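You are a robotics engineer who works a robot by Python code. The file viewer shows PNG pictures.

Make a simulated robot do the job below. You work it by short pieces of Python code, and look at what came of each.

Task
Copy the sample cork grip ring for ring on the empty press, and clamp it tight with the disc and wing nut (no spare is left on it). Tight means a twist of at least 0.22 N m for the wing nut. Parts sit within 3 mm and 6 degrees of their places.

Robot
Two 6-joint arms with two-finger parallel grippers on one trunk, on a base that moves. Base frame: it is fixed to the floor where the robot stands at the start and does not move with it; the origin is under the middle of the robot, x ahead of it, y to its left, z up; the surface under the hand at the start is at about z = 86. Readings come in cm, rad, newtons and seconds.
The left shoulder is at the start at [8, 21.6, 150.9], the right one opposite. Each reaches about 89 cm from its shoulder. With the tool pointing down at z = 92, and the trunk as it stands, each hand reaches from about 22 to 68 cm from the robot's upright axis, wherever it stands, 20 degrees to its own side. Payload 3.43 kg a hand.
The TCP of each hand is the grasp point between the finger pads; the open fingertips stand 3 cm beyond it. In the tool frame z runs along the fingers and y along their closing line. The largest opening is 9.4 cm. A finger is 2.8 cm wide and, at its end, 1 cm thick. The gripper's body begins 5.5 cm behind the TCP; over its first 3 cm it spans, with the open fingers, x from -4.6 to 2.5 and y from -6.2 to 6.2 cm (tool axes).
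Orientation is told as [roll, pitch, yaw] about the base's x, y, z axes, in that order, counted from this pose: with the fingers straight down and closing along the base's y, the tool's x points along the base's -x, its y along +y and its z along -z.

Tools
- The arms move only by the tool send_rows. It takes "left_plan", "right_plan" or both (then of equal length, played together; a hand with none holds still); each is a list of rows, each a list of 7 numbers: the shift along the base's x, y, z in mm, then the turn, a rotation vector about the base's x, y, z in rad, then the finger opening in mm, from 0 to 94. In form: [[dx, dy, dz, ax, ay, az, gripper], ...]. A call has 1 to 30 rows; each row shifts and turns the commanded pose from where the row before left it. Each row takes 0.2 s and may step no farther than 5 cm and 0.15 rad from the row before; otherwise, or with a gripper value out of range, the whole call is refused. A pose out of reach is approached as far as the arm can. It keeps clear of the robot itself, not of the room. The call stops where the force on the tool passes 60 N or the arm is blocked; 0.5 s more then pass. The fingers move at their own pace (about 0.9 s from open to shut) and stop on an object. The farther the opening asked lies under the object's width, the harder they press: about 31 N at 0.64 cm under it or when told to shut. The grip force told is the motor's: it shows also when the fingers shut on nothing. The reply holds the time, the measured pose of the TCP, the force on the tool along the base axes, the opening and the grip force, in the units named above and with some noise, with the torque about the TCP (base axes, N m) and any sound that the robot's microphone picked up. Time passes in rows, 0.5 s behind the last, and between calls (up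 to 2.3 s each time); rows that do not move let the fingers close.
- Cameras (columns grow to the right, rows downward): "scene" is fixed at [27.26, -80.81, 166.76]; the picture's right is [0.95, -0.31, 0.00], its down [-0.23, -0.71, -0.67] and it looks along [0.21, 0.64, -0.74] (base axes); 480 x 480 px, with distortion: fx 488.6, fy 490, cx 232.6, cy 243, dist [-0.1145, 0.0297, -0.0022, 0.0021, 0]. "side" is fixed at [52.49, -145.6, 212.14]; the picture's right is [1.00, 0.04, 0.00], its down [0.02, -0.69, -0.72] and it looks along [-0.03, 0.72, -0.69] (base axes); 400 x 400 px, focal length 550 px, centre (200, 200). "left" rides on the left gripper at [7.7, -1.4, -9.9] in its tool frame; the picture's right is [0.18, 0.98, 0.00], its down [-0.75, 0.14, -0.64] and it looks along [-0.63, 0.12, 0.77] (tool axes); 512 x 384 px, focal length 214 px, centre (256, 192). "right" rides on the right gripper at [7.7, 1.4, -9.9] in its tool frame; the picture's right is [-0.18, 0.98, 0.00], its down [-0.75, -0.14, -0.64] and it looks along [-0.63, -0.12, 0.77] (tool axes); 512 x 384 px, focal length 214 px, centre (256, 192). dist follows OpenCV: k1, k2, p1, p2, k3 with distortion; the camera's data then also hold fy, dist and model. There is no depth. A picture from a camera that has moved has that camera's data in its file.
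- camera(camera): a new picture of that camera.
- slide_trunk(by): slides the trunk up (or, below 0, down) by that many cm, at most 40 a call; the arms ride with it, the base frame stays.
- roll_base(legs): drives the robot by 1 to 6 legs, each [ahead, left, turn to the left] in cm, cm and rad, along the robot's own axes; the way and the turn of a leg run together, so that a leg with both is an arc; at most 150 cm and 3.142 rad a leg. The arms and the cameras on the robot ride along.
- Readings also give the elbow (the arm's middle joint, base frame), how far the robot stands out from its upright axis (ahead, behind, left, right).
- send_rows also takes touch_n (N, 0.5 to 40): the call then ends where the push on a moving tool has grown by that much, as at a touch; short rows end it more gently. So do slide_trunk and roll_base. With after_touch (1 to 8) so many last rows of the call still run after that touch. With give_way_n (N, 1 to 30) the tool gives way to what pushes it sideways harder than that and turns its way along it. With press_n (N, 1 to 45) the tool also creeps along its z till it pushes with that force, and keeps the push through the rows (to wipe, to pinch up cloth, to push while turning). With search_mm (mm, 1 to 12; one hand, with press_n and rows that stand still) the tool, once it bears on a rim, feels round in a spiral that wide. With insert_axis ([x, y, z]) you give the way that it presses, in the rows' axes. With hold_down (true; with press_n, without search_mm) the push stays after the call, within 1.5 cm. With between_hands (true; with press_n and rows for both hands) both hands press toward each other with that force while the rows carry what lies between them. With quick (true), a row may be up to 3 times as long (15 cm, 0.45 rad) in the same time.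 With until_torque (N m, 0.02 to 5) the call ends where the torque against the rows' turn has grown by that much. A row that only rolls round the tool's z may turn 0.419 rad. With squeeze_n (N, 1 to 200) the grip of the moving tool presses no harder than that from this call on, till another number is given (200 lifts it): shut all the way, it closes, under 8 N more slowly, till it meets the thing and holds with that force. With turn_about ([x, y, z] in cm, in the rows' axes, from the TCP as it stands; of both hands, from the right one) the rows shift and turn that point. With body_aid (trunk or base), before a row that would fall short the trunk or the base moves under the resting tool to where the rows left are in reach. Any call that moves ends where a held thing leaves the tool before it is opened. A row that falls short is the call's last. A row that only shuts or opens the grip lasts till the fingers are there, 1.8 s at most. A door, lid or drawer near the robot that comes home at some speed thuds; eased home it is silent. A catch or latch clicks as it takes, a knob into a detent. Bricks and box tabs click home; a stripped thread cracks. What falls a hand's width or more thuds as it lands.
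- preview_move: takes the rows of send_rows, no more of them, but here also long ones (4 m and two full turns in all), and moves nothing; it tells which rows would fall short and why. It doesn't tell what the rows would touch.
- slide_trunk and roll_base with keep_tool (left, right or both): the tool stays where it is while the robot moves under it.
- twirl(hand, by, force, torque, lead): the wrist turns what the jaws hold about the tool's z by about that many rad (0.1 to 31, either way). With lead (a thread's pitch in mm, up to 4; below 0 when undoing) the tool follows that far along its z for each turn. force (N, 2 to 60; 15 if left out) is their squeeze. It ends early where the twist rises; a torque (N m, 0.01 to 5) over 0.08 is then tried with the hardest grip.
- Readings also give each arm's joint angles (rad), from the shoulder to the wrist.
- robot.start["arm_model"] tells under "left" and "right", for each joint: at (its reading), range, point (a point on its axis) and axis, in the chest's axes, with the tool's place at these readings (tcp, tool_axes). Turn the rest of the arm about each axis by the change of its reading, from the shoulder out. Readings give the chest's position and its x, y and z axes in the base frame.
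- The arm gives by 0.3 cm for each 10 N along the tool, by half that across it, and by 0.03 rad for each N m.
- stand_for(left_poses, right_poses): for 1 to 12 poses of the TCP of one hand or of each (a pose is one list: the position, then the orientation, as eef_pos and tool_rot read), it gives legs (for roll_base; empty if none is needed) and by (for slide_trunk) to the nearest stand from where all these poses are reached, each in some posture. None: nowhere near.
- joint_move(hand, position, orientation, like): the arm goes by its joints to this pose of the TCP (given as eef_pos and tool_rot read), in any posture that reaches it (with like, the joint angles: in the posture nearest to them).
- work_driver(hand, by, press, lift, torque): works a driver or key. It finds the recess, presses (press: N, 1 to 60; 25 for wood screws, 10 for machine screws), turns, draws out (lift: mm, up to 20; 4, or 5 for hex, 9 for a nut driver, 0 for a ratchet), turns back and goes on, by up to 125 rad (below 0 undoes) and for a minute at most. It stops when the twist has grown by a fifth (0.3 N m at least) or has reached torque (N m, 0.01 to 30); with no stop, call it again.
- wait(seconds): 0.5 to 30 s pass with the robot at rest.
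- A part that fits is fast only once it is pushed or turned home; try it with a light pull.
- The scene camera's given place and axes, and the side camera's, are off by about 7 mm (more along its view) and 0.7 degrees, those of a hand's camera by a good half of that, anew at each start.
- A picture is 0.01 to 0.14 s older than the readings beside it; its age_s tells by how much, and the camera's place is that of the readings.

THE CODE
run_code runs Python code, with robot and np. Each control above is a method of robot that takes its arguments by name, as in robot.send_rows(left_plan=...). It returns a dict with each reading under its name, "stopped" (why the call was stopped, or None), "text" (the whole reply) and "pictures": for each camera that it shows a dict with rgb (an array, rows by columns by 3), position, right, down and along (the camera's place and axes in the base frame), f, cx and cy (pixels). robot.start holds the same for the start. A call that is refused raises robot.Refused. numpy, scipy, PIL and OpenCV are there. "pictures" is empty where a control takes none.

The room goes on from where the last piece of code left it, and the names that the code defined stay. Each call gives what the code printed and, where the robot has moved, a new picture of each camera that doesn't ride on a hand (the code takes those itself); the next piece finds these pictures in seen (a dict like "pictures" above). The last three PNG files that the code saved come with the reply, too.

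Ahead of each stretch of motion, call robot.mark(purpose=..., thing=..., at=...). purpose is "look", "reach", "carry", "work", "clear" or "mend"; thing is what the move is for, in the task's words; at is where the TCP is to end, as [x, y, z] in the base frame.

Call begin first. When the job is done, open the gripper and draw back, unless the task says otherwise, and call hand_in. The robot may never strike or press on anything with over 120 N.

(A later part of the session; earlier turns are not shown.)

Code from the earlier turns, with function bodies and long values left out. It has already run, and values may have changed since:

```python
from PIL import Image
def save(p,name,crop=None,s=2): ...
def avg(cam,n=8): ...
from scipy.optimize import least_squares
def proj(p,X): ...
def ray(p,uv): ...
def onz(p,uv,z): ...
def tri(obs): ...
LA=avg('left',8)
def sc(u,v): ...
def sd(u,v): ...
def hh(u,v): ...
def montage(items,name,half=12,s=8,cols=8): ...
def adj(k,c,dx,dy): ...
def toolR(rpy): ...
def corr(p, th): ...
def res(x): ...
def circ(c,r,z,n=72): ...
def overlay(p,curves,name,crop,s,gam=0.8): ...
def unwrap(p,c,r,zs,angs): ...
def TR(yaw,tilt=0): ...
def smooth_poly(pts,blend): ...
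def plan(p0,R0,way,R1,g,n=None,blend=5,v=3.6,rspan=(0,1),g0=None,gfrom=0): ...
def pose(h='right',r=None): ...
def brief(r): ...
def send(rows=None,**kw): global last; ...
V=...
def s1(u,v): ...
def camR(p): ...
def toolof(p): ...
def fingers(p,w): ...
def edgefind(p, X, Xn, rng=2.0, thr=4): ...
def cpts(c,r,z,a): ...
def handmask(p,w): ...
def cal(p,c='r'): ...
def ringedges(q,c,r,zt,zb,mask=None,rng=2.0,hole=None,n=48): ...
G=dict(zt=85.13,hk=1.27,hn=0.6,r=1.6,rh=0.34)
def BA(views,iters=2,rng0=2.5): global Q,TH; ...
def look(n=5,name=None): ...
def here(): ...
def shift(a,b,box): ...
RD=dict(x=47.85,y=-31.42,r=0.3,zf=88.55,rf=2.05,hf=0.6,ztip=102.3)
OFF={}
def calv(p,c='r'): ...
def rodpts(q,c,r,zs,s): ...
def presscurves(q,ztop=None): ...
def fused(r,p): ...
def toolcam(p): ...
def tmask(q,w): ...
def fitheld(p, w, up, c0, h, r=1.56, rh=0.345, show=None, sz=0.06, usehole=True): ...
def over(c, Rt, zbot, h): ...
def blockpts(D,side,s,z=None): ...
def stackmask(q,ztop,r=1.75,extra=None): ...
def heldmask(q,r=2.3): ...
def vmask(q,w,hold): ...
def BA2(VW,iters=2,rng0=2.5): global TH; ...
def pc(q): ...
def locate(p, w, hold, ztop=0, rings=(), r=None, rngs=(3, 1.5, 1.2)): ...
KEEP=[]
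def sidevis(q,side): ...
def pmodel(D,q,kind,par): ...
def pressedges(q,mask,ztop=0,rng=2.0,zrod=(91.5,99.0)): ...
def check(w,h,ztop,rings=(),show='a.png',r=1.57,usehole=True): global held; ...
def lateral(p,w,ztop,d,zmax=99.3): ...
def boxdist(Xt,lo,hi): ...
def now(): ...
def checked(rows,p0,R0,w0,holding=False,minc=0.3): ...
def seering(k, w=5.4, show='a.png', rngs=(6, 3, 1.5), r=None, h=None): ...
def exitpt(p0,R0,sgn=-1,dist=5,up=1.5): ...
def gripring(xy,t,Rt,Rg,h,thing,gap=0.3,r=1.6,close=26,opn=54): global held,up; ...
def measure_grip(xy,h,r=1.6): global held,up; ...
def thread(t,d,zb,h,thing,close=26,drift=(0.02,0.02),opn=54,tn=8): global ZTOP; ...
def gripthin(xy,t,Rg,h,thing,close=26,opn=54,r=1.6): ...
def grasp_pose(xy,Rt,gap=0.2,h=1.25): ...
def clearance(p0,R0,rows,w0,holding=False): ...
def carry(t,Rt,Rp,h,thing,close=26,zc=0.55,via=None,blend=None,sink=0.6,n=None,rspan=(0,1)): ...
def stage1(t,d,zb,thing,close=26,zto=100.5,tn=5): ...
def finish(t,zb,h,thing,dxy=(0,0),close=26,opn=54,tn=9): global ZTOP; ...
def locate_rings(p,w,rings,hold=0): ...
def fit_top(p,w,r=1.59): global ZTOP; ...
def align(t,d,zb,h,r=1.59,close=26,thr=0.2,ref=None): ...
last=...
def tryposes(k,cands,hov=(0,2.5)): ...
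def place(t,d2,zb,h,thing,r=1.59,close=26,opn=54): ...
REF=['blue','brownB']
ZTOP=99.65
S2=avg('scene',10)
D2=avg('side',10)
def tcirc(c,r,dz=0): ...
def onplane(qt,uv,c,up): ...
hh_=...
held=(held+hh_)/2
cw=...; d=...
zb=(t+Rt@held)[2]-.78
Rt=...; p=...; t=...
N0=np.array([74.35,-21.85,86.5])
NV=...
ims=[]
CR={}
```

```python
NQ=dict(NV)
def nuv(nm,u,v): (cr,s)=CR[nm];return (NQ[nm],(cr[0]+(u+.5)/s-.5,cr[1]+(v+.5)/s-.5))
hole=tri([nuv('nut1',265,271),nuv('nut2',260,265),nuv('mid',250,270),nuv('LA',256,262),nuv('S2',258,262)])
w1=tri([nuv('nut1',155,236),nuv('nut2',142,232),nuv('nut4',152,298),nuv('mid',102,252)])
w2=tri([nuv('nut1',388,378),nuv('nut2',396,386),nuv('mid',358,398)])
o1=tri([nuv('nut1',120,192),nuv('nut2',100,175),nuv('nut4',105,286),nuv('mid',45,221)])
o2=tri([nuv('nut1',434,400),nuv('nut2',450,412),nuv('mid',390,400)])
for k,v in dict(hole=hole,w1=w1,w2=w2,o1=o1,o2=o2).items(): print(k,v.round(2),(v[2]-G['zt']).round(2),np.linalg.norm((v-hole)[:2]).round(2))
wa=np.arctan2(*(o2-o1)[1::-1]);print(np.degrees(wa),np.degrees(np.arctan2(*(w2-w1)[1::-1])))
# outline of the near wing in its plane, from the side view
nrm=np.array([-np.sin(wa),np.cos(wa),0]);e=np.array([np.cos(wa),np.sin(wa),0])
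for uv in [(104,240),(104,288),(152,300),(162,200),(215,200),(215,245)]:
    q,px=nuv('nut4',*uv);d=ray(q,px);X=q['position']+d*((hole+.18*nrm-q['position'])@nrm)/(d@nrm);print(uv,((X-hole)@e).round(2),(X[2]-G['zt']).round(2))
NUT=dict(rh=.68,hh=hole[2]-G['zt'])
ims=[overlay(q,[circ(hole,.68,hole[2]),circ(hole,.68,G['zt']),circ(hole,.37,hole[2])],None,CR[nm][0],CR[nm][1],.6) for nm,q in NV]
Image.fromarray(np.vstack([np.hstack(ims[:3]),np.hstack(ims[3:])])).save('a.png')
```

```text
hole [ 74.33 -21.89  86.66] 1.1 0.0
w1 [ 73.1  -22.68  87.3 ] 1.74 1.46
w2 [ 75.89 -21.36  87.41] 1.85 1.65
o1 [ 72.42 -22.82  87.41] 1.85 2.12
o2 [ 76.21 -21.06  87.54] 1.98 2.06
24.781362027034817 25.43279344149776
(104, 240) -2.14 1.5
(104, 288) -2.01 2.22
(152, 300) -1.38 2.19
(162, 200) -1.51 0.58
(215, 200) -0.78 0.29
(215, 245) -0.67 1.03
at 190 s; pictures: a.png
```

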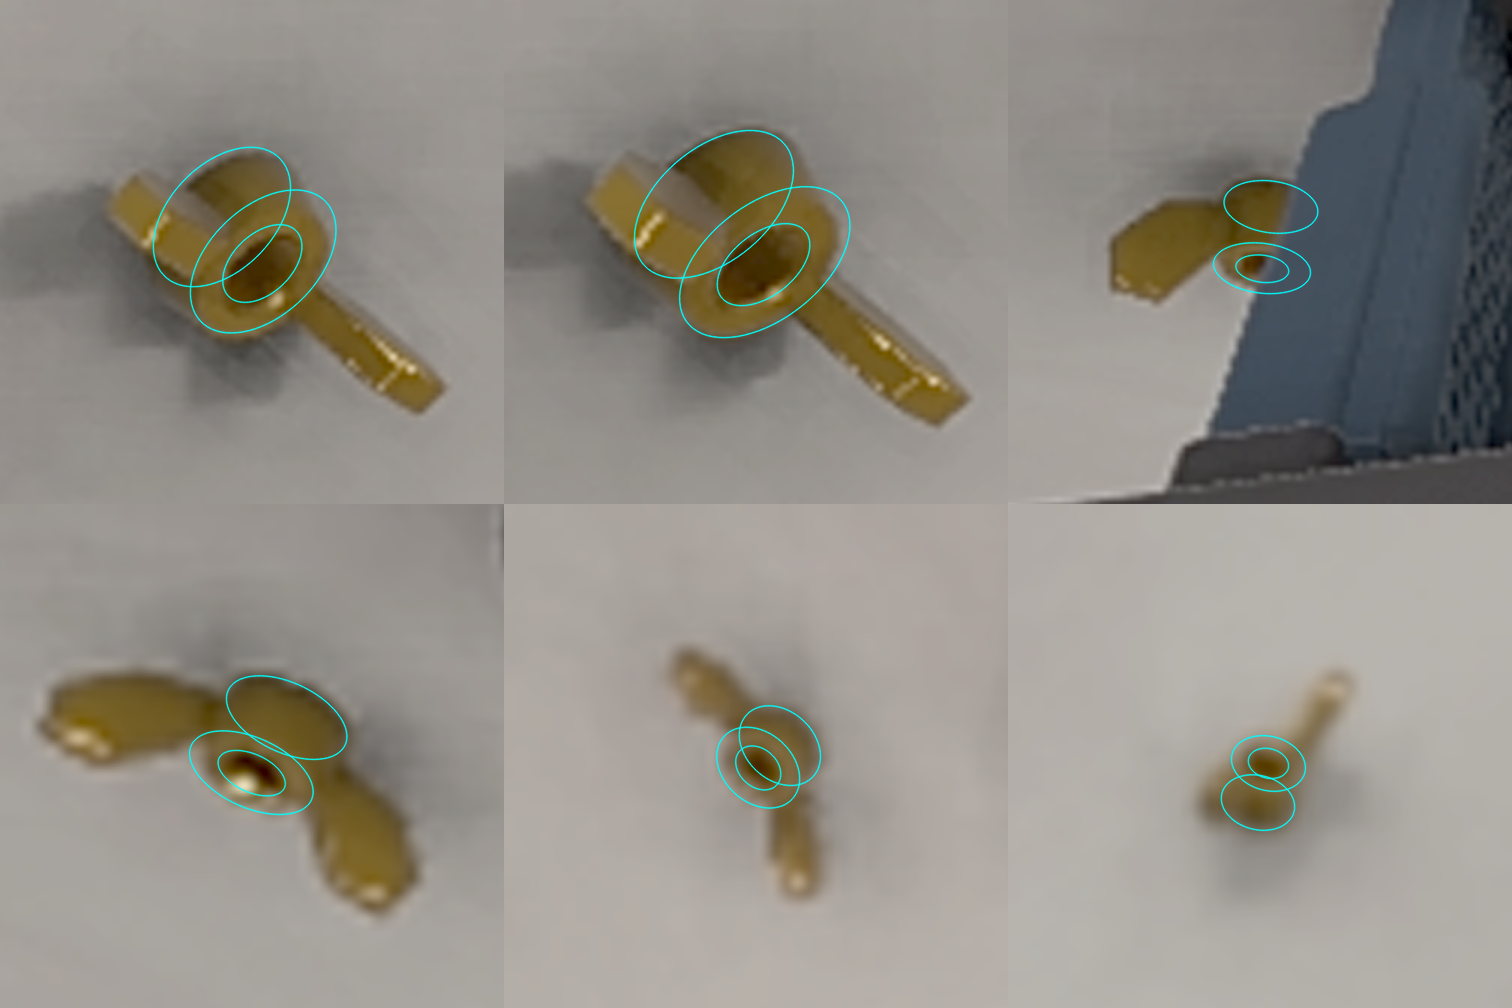

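```python
L2=avg('left',6);save(L2,'l.png');print(L2['position'],last['left_eef_pos'])
Image.fromarray(np.hstack([overlay(cal(S2,'s'),[],None,(150,35,210,105),10,.8),overlay(cal(D2,'d'),[],None,(200,42,242,92),14,.8)])).save('a.png')
```

```text
[ 38.24  47.16 124.21] [49.93, 50.49, 120.6]
at 190 s; pictures: l.png, a.png
```

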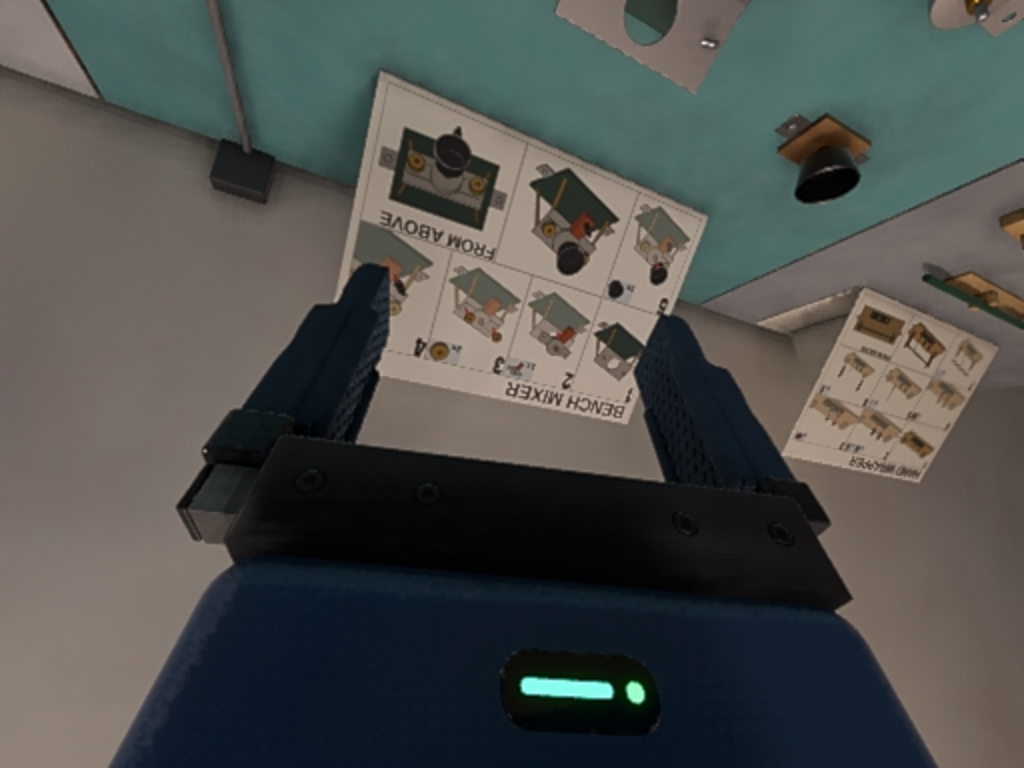

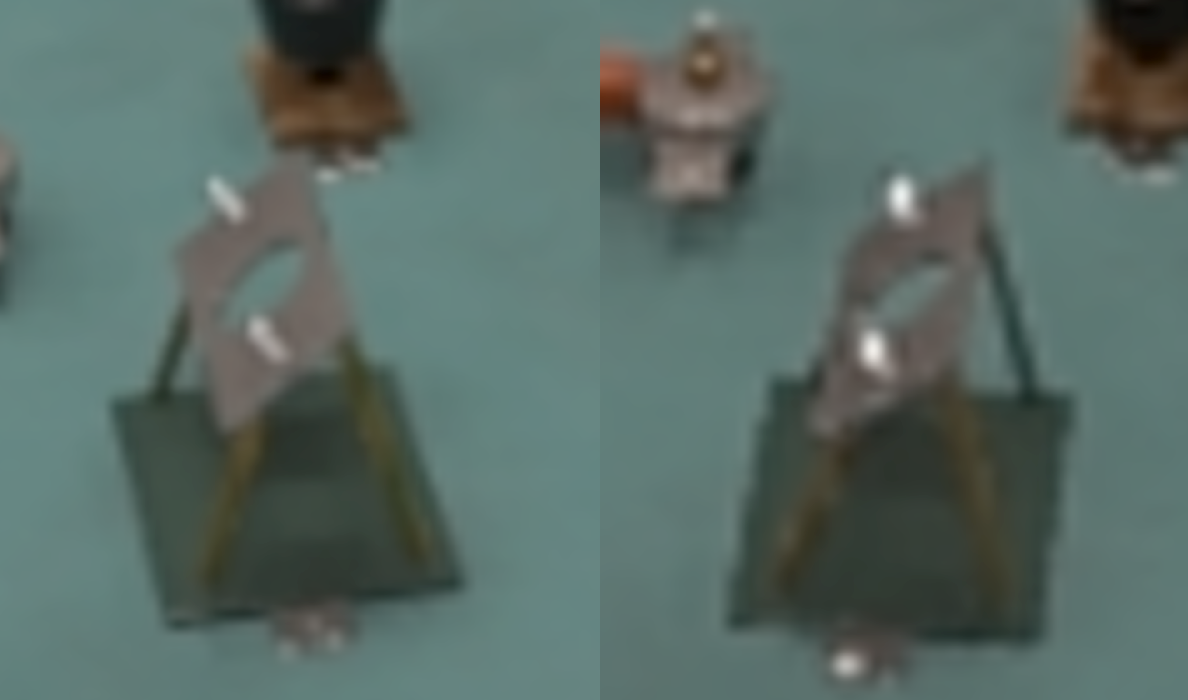

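```python
qs,qd,ql=cal(S2,'s'),cal(D2,'d'),cal(L2,'l')
fs=lambda u,v:(qs,(150+u/10-.5,35+v/10-.5));fd=lambda u,v:(qd,(200+(u-600)/14-.5,42+v/14-.5));fl=lambda u,v:(ql,(u/2-.5,v/2-.5))
pts=[tri([fs(302,155),fd(985,160),fl(695,93)]),tri([fs(357,330),fd(962,360),fl(556,14)]),tri([fs(213,180),fd(898,180),fl(704,44)]),tri([fs(255,322),fd(870,335)]),tri([fs(175,255),fd(850,245)]),tri([fs(225,435),fd(812,437)])]
print(np.round(pts,1))
pl,Rl=pose('left')
for dt in (15,17,18):
    Xt=(np.array(pts)-(pl-[0,0,dt]))@Rl
    print(dt,min(boxdist(Xt,np.array(a),np.array(b)).min() for a,b in [((-1.7,4.6,-5.5),(1.4,6.5,3.5)),((-1.7,-6.5,-5.5),(1.4,-4.6,3.5)),((-4.6,-6.2,-12),(2.5,6.2,-5)),((2,-4,-15),(10.5,1,-7.5))]).round(2))
```

```text
[[58.4 63.9 94.5]
 [57.5 52.6 94.4]
 [55.4 62.1 94.9]
 [54.8 54.7 93.8]
 [54.2 63.9 91.6]
 [53.1 52.8 91.5]]
15 9.38
17 7.71
18 6.91
at 190 s; pictures: none, as the robot has not moved
```

```python
ZTOP=100.43;DT=18.0
Rg=TR(25,0);g=grasp_pose(hole,Rg,0.17,1.0);p0,Rn=now();print(g)
rows=plan(p0,Rn,[exitpt(p0,Rn,1,6,2.6),g+[0,0,2.9+DT]],Rg,36,blend=[4],rspan=(0.15,1),g0=60,gfrom=0.25,n=15)
if checked(rows,p0,Rn,6.0,minc=0.15):
    robot.mark(purpose='reach',thing='wing nut',at=g.tolist());send(rows)
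    last=robot.slide_trunk(by=-DT);brief(last)
    p=look(8);V['nh']=p;KEEP.append(p);t,Rt=now();OFF[id(p)]=t-toolof(p)[0];q=calv(p)
    def nutcurves(c,wa,zb):
        e=np.array([np.cos(wa),np.sin(wa),0]);cs=[circ(c,.6,zb+1.02),circ(c,.7,zb),circ(c,.37,zb+1.02)]
        for s in(-1,1): cs.append(np.array([np.r_[c[:2],zb]+s*a*e+[0,0,z] for a,z in [(.62,.95),(1.45,1.95),(2.05,1.95),(2.13,1.35),(1.5,.55),(.7,.25)]]))
        return cs
    overlay(q,nutcurves(hole,wa,G['zt']),'a.png',(206,85,306,195),8,.65);save(p,'r.png')
    print(t,robot.preview_move(right_plan=plan(t,Rt,[g],Rg,36,n=4))['text'])
```

```text
[ 74.07975133 -21.95336632  89.18121095]
15 rows {'rod': (2.4, 1), 'stack': (1.15, 0), 'block': (12.23, 0), 'sample': (10.45, 5)} every row is in reach
t 193.7 stop None pos [ 74.2  -22.   110.04] rot [ 0.11  0.17 24.92] F [-0.2, -1.0, -0.1] T [0.04, 0.01, 0.01] w 3.59 gf 0.1
   ["right joints allow a turn about the tool's z of: [3.84, -2.094]"]
t 196.4 stop None pos [ 74.11 -22.05  92.17] rot [ 0.11  0.17 24.92] F [-1.3, 0.3, -0.4] T [-0.01, -0.01, 0.03] w 3.59 gf 0.1
[ 74.08957312 -21.96105803  92.17096715] every row is in reach
at 196 s; pictures: scene, side, a.png, r.png
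```

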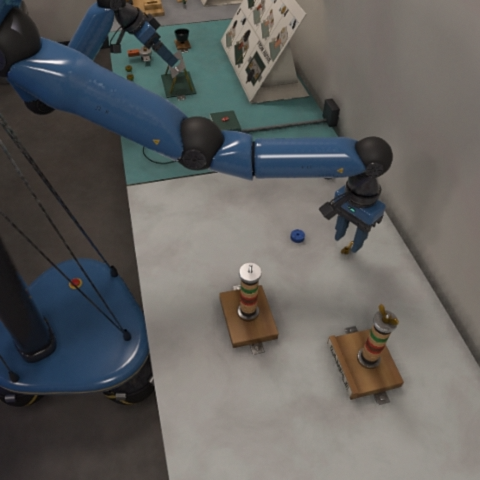

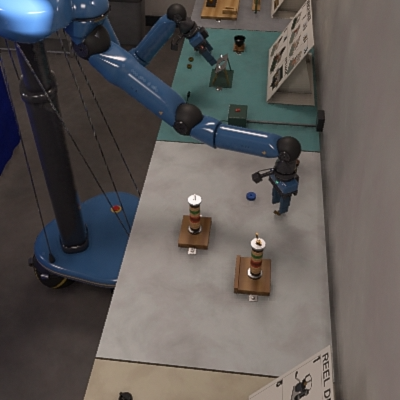

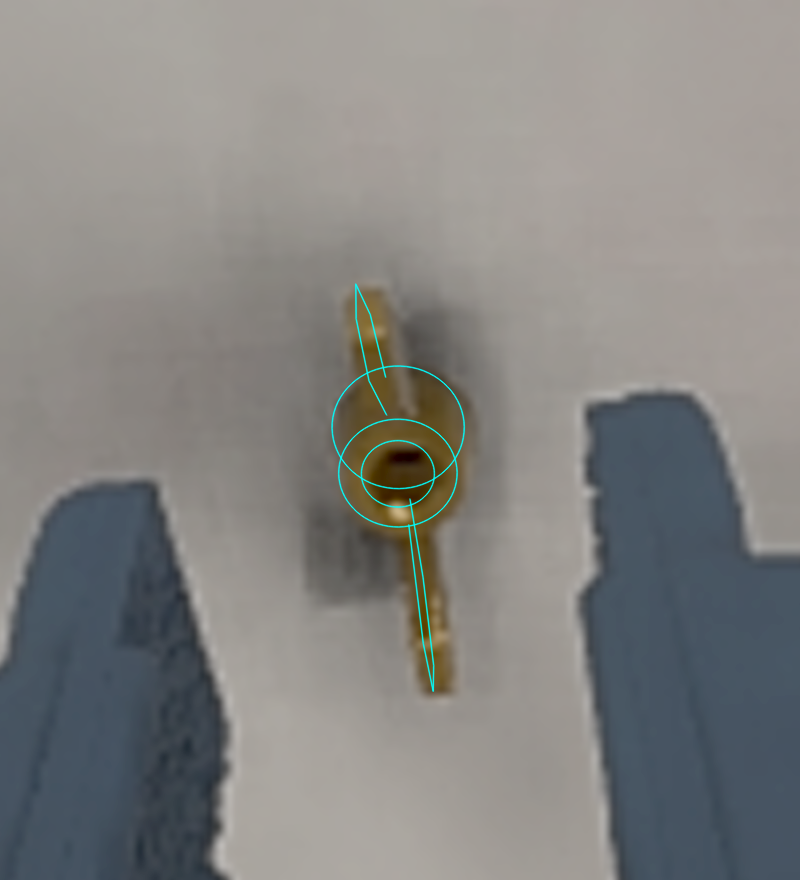

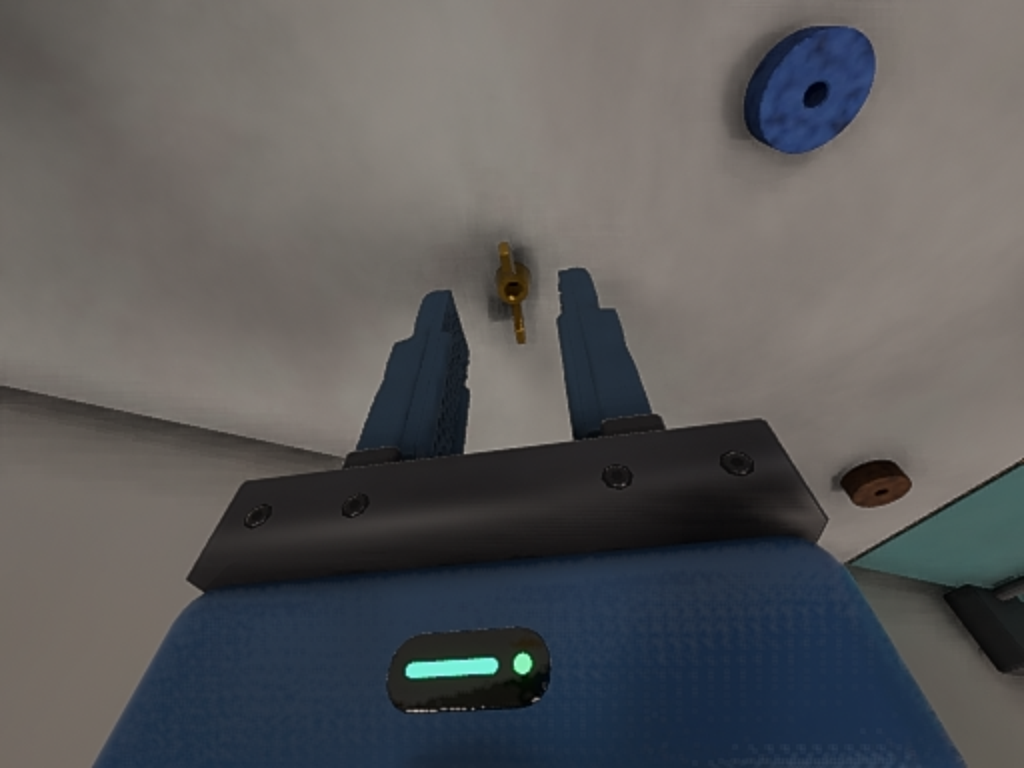

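```python
tf=t.copy();hxy=onz(q,(206+403.5/8-.5,85+476.5/8-.5),G['zt']+1.02);print('hole (fused frame)',hxy)
locate_rings(p,3.6,['blue','brownB']);tv=toolof(p)[0]+OFF[id(p)];print('vision-fused',(tv-tf).round(3),'hole vision',onz(calv(p),(206+403.5/8-.5,85+476.5/8-.5),G['zt']+1.02))
# vision minus camera-pose over all located pictures, against yaw
A=[];b=[]
for pp in KEEP:
    if id(pp) in OFF:
        tt,RR=toolof(pp);A.append(np.c_[RR[:2,:2],np.eye(2)]);b.append(OFF[id(pp)][:2])
A=np.vstack(A);b=np.concatenate(b);print(len(b)//2,np.linalg.lstsq(A,b,rcond=None)[0].round(3))
```

```text
hole (fused frame) [ 74.33709115 -21.83199844  86.58121095]
ring-based off [-0.015 -0.153 -0.034] rms 0.48 tcp [ 74.12 -22.06  92.14]
vision-fused [ 0.029 -0.094 -0.032] hole vision [ 74.34995659 -21.93042556  86.58121095]
52 [ 0.177  0.112  0.169 -0.134]
at 196 s; pictures: none, as the robot has not moved
```

```python
FO=np.array([-.22,-.05,.45])
g=grasp_pose(hxy,Rg,0.17,1.0);robot.mark(purpose='reach',thing='wing nut',at=g.tolist())
send(plan(tf,Rt,[g],Rg,36,n=5)+[[0,0,0,0,0,0,8]])
t,Rt=now();up=Rt.T@[0,0,1];c0=Rt.T@(np.r_[hxy[:2],G['zt']+1.02]-t);print('expected',c0.round(3))
p=look(8);V['ng']=p;qt=toolcam(p)
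def tnut(c,ang=0):
    e1=np.array([np.cos(ang),np.sin(ang),0]);e1=e1-up*(e1@up);cs=[tcirc(c,.6),tcirc(c,.7,-1.02),tcirc(c,.37)]
    for s in(-1,1): cs.append(np.array([c+s*a*e1+(z-1.02)*up for a,z in [(.62,.95),(1.45,1.95),(2.05,1.95),(2.13,1.35),(1.5,.55),(.7,.25)]]))
    return cs
c0[1]=-.05
Image.fromarray(np.hstack([overlay(qt,cs,None,(226,120,286,205),11,.6) for cs in ([],tnut(c0))])).save('a.png')
```

```text
t 198.4 stop None pos [ 74.06 -21.94  89.38] rot [-0.29 -0.06 25.44] F [-0.1, 0.2, -0.5] T [-0.02, 0.01, -0.02] w 1.49 gf 19.5
   ["right joints allow a turn about the tool's z of: [3.84, -2.094]"]
expected [-0.32  -0.051  2.785]
at 198 s; pictures: scene, side, a.png
```

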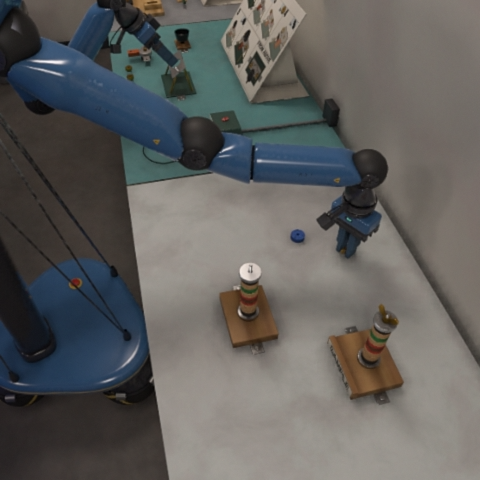

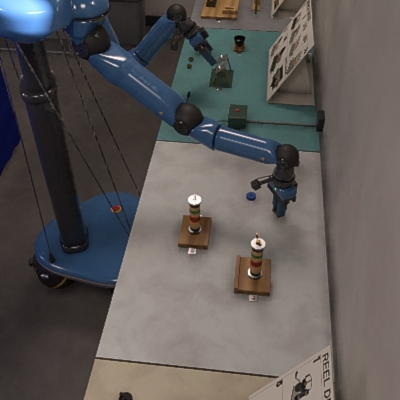

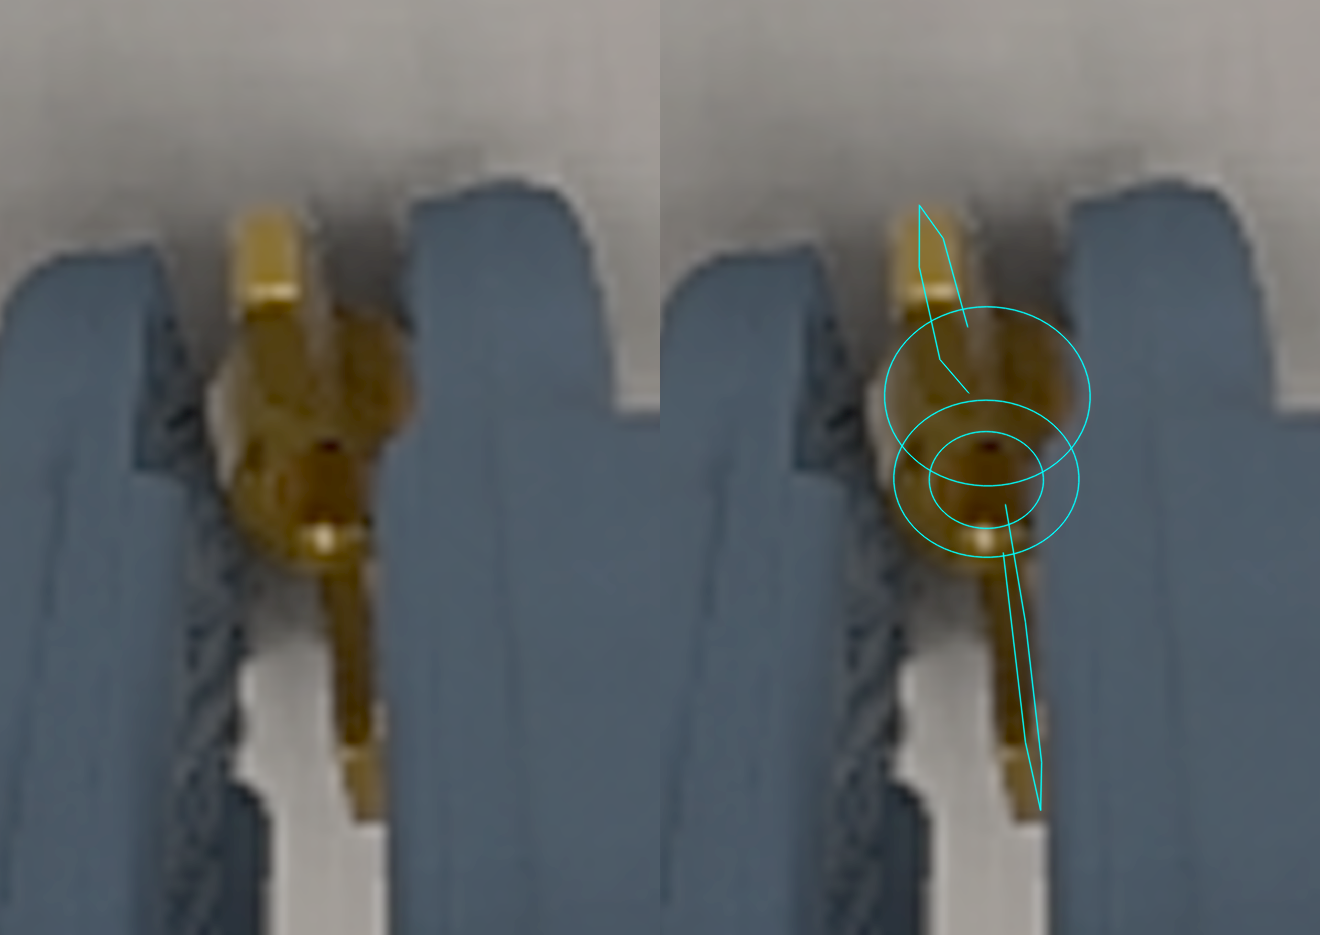

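```python
robot.mark(purpose='carry',thing='wing nut',at=[47.9,-31.5,106.6])
last=robot.slide_trunk(by=DT);brief(last)
p=look(8);V['nl']=p
c1=c0+[-.05,0,0]
Image.fromarray(np.hstack([overlay(qt,[],None,(226,120,286,205),11,.6),overlay(toolcam(p),tnut(c1),None,(226,120,286,205),11,.6)])).save('a.png')
```

```text
t 201.1 stop None pos [ 74.21 -21.86 107.1 ] rot [-0.23 -0.06 25.44] F [0.0, 0.2, 0.0] T [0.01, 0.0, -0.03] w 1.48 gf 19.2
at 201 s; pictures: scene, side, a.png
```

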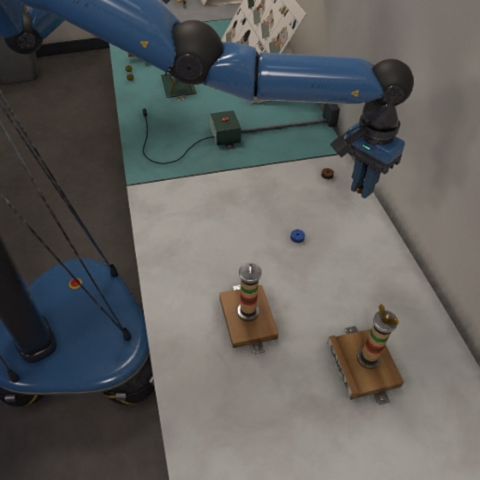

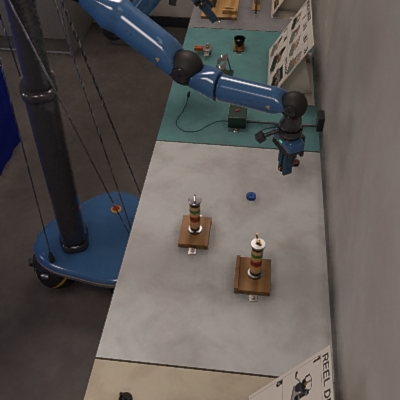

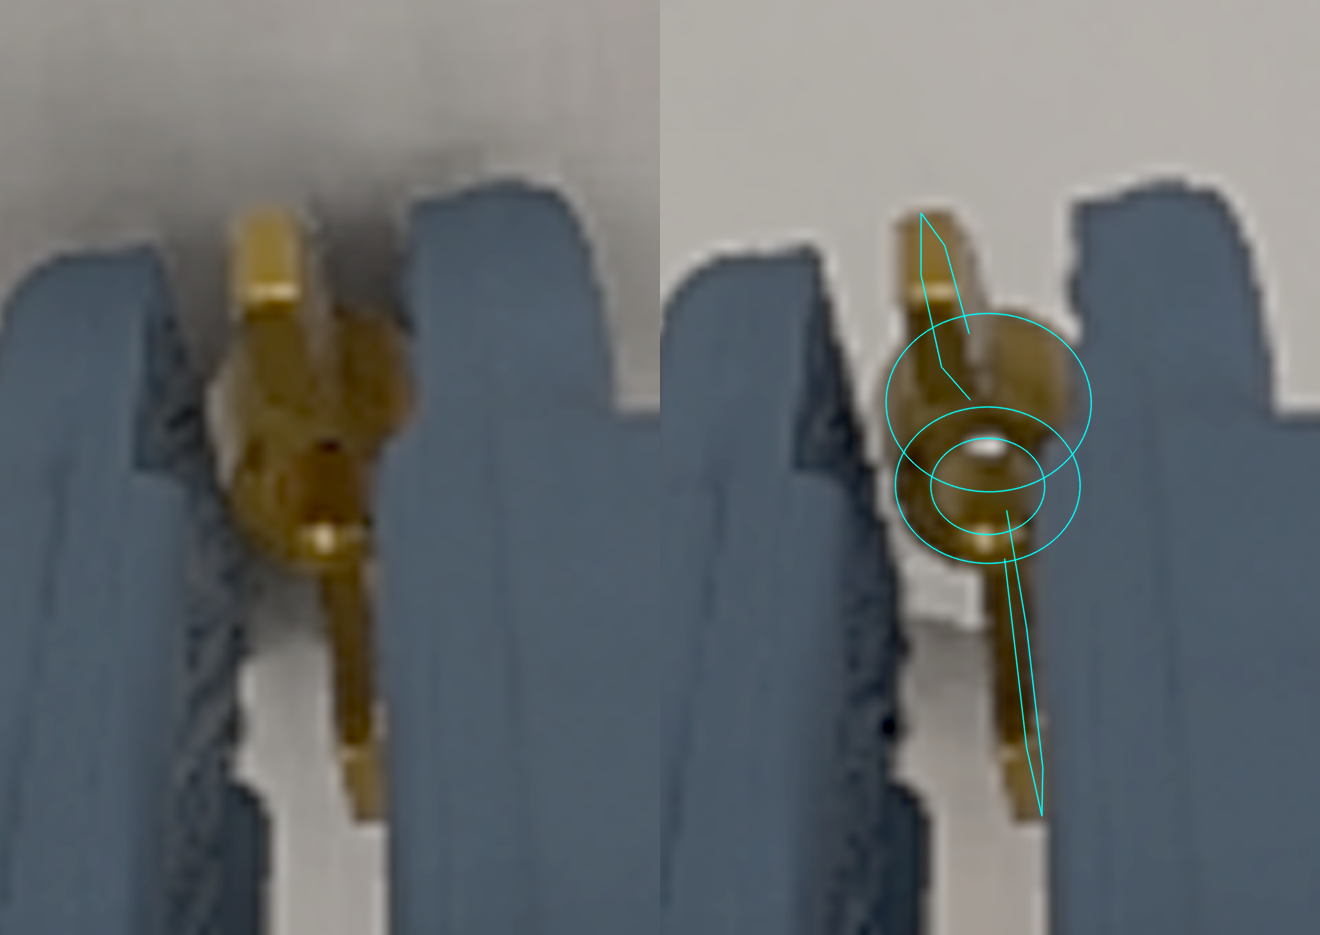

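```python
held=np.array([-.34,-.06,2.73]);AX=FO*[1,1,0]
t,Rt=now();Rp=TR(118,0)
tg=over(held,Rp,RD['ztip']+1.0,1.02)
rows=plan(t+Rt@AX,Rt,[tg+Rp@AX+[9,3,.3],tg+Rp@AX],Rp,8,blend=[6],n=17)+[[0,0,-1.5,0,0,0,8]]*3
print(np.abs(np.array(rows)[:,3:6]).max(),tg)
if checked(rows,t,Rt,1.48,True,0.0):
    send(rows)
    p=look(8);V['on']=p;t,Rt=locate(p,1.48,1,ZTOP,[],r=last);cw=t+Rt@held;print(cw,RD['x']-cw[0],RD['y']-cw[1])
    q=calv(p);c=(RD['x'],RD['y'])
    overlay(q,pc(q)+[circ(c,1.95,ZTOP)],'a.png',(176,10,336,210),5,.65);save(p,'r.png')
```

```text
0.1266217024676014 [ 47.98809885 -31.79328641 107.        ]
20 rows {'rod': (0.32, 19), 'stack': (2.44, 19), 'block': (15.45, 19), 'sample': (14.43, 10)} every row is in reach
t 205.4 stop None pos [ 47.71 -31.69 106.67] rot [  0.23  -0.17 117.97] F [-0.7, -0.8, -0.7] T [0.03, 0.02, 0.0] w 1.48 gf 19.8
   ["right joints allow a turn about the tool's z of: [5.76, 0.0]"]
locate off [ 0.253 -0.201  0.003] rms 0.79 61 tcp [ 47.809 -31.946 106.638]
[ 47.69053646 -31.6119461  103.90944488] 0.19091891390146287 0.14703015782198037
at 205 s; pictures: scene, side, a.png, r.png
```

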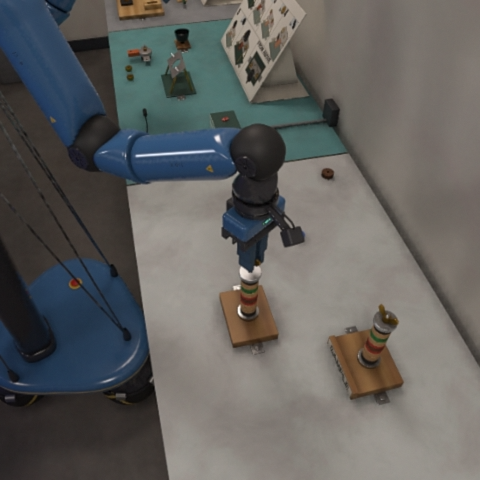

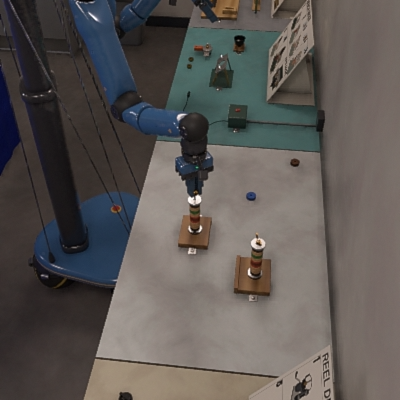

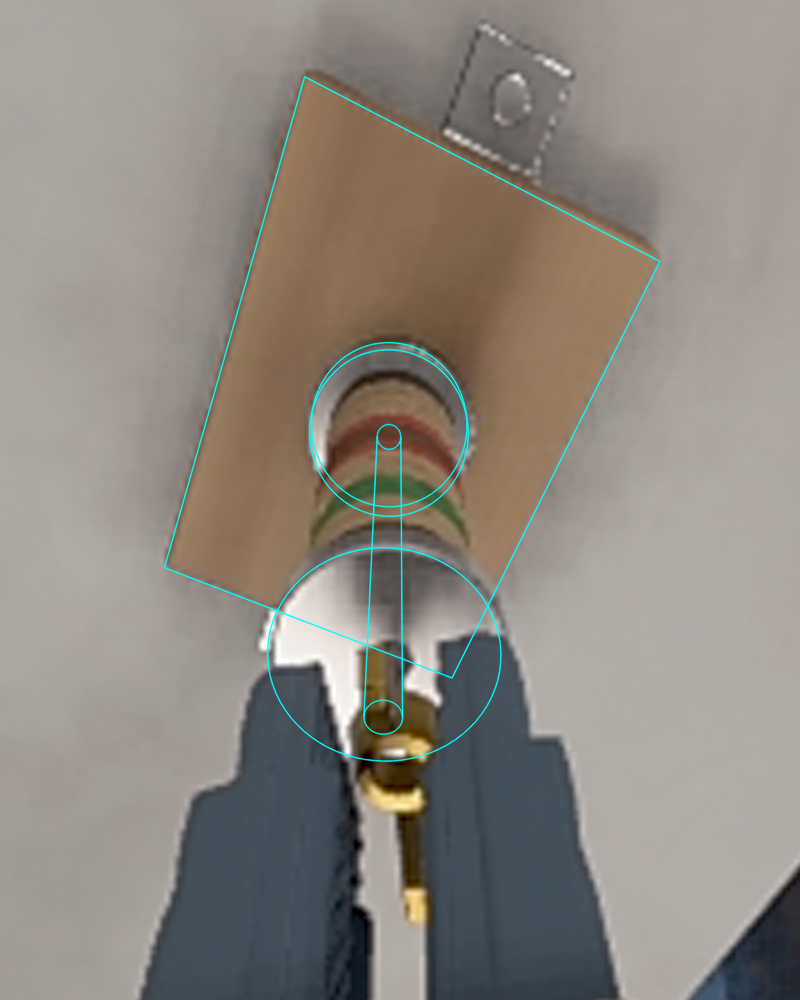

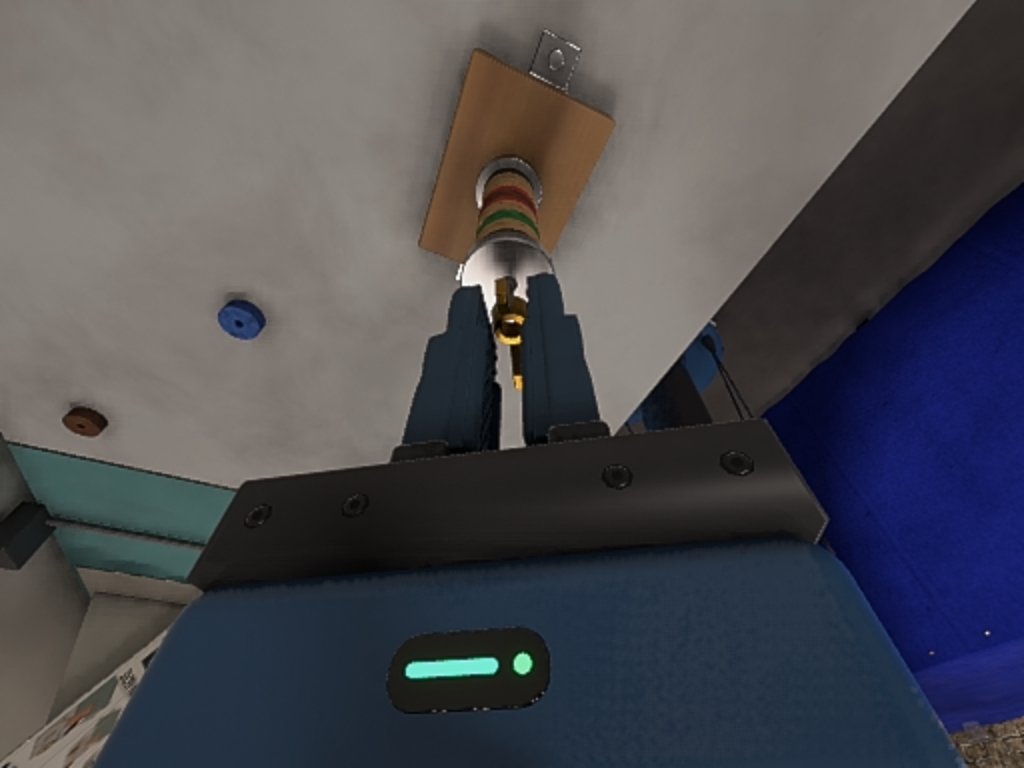

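```python
BANDS=[RD['zf']+v for v in (1.25,3.77,4.39,5.65,6.28,7.53,8.78,10.03)]
def locate_stack(p,w,x0=None,show='a.png',rngs=(2,1.3,1.0),zdisc=None,hold=True):
    zd=zdisc or ZTOP;KEEP.append(p);tt,Rt=toolof(p);c=np.array([RD['x'],RD['y']])
    off0=(Rt@-AX)*[1,1,0]+[.19,-.10,-.03];x=off0.copy() if x0 is None else x0.copy()
    for rng in rngs:
        OFF[id(p)]=x;q=calv(p);mask=tmask(toolcam(p),w);d=q['position'][:2]-c;a0=np.arctan2(d[1],d[0]);E=[]
        def add(r,z,a,sg):
            e,nr,ok=edgefind(q,cpts(c,r,z,a),cpts(c,r,z,a+.01),rng,5);ok&=mask[e[:,1].round().astype(int),e[:,0].round().astype(int)]==0
            if ok.sum()>2: E.append((r,z,a[ok],e[ok],nr[ok],sg))
        for z in BANDS[4:7]+BANDS[1:2]: add(1.58,z,a0+np.linspace(-1.1,1.1,24),.7)
        add(1.94,zd-.75,a0+np.r_[np.linspace(-1.35,-.6,14),np.linspace(.6,1.35,14)],.4)
        add(1.94,zd-.05,a0+np.r_[np.linspace(-2.6,-1.45,18),np.linspace(1.45,2.6,18)],.4)
        EP=[e for e in pressedges(q,vmask(q,w,1),zd,rng) if e[0]=='blk']
        def res(x):
            qq=cal(p);qq['position']=qq['position']+x
            return np.concatenate([((proj(qq,cpts(c,r,z,a))-e)*nr).sum(1)/sg for r,z,a,e,nr,sg in E]+[((proj(qq,pmodel(RD,qq,k,par))-e)*nr).sum(1)/1.2 for k,par,e,nr in EP]+[(x-off0)/[.15,.15,.06]])
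        so=least_squares(res,x,loss='soft_l1');x=so.x
    OFF[id(p)]=x;q=calv(p);print('stack fit off',x.round(3),'prior',off0.round(3),'rms',np.sqrt(np.mean(so.fun**2)).round(2),[len(e[2]) for e in E])
    if show:
        cs=[cpts(c,1.58,z,a0+np.linspace(-1.4,1.4,30)) for z in BANDS]+[circ(c,1.94,zd),cpts(c,1.94,zd-.78,a0+np.linspace(-1.4,1.4,30)),circ(c,.3,zd),circ(c,.3,RD['ztip'])]
        Image.fromarray(np.hstack([overlay(q,k,None,(220,75,290,200),8,.65) for k in([],cs)])).save(show)
    return tt+x,Rt
t,Rt=locate_stack(p,1.48);cw=t+Rt@held;print(cw,RD['x']-cw[0],RD['y']-cw[1])
Image.fromarray(np.hstack([overlay(toolcam(p),cs,None,(226,120,286,205),11,.6) for cs in ([],tnut(held))])).save('b.png')
```

```text
stack fit off [ 0.28  -0.171 -0.007] prior [ 0.249 -0.318 -0.03 ] rms 0.81 [21, 23, 19, 22, 15, 3]
[ 47.71730533 -31.58204358 103.89985849] 0.16415005004786565 0.11712763783326707
at 205 s; pictures: a.png, b.png
```

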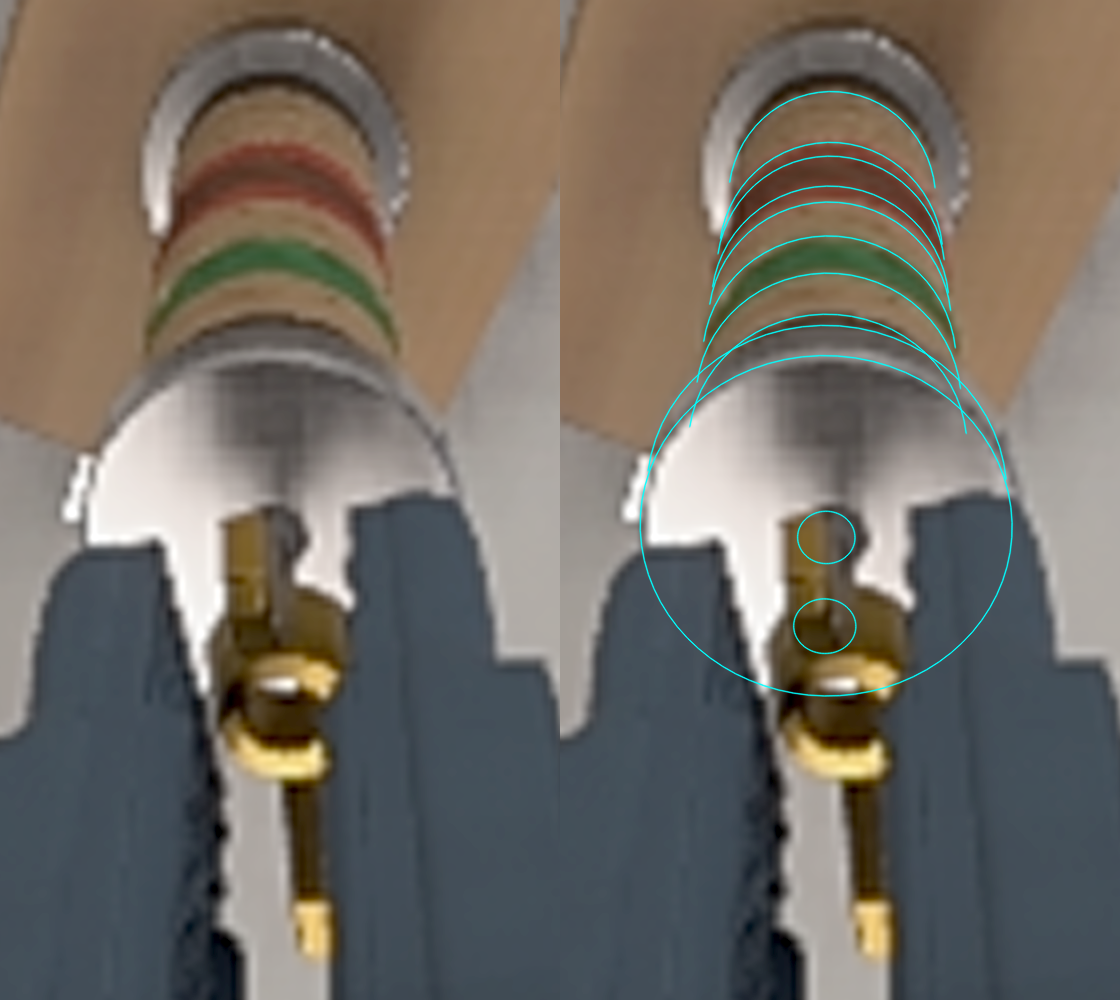

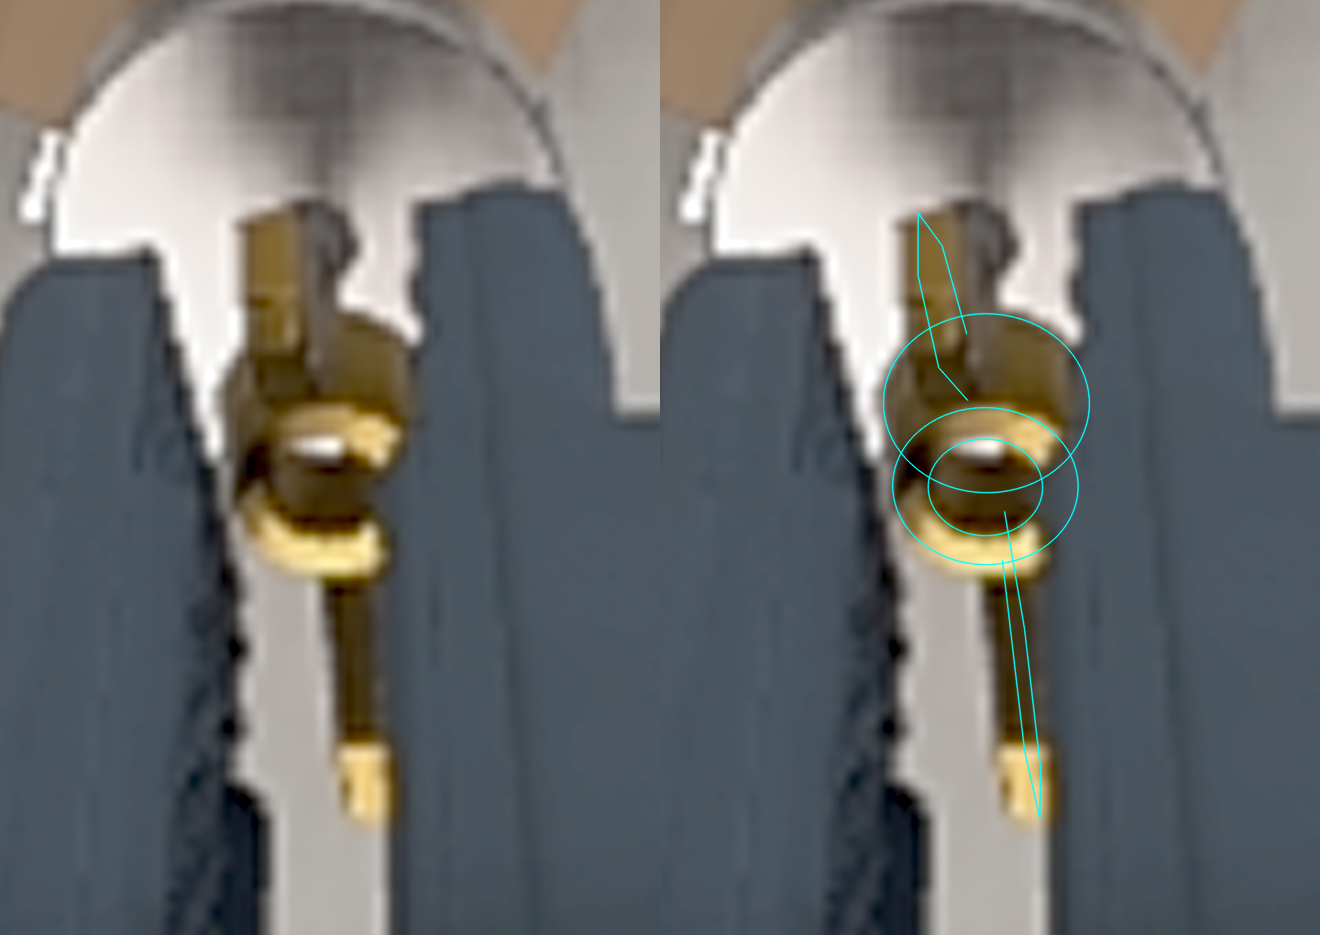

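```python
robot.mark(purpose='carry',thing='wing nut',at=[47.85,-31.55,105.7])
send([[.8,.65,-1,0,0,0,8],[.55,.45,-1.5,0,0,0,8]]+[[0,0,-1.2,0,0,0,8]]*12,touch_n=2.5)
p=look(8);V['on2']=p;t,Rt=locate_stack(p,1.48);cw=t+Rt@held;print('underside',cw[2]-1.02,'to rod',RD['x']-cw[0],RD['y']-cw[1])
Image.fromarray(np.hstack([overlay(toolcam(p),cs,None,(226,120,286,205),11,.6) for cs in ([],tnut(held))])).save('b.png')
```

```text
t 207.7 stop stopped in row 9 (right hand): the force on the tool changed by as much as was asked; the commanded pose now lies on the row's line, as far along as the tool got pos [ 47.9  -31.63 105.95] rot [  0.23  -0.17 117.97] F [-0.1, 0.9, -0.1] T [0.01, 0.03, -0.02] w 1.48 gf 19.3
   ["right joints allow a turn about the tool's z of: [5.76, 0.0]", "stopped in row 9 (right hand): the force on the tool changed by as much as was asked; the commanded pose now lies on the row's line, as far along as the tool got"]
stack fit off [ 0.195 -0.126 -0.714] prior [ 0.249 -0.318 -0.03 ] rms 1.53 [6, 9, 7, 9, 22]
underside 101.35035405973204 to rod -0.13049499388441177 -0.007892086681923871
at 208 s; pictures: scene, side, a.png, b.png
```

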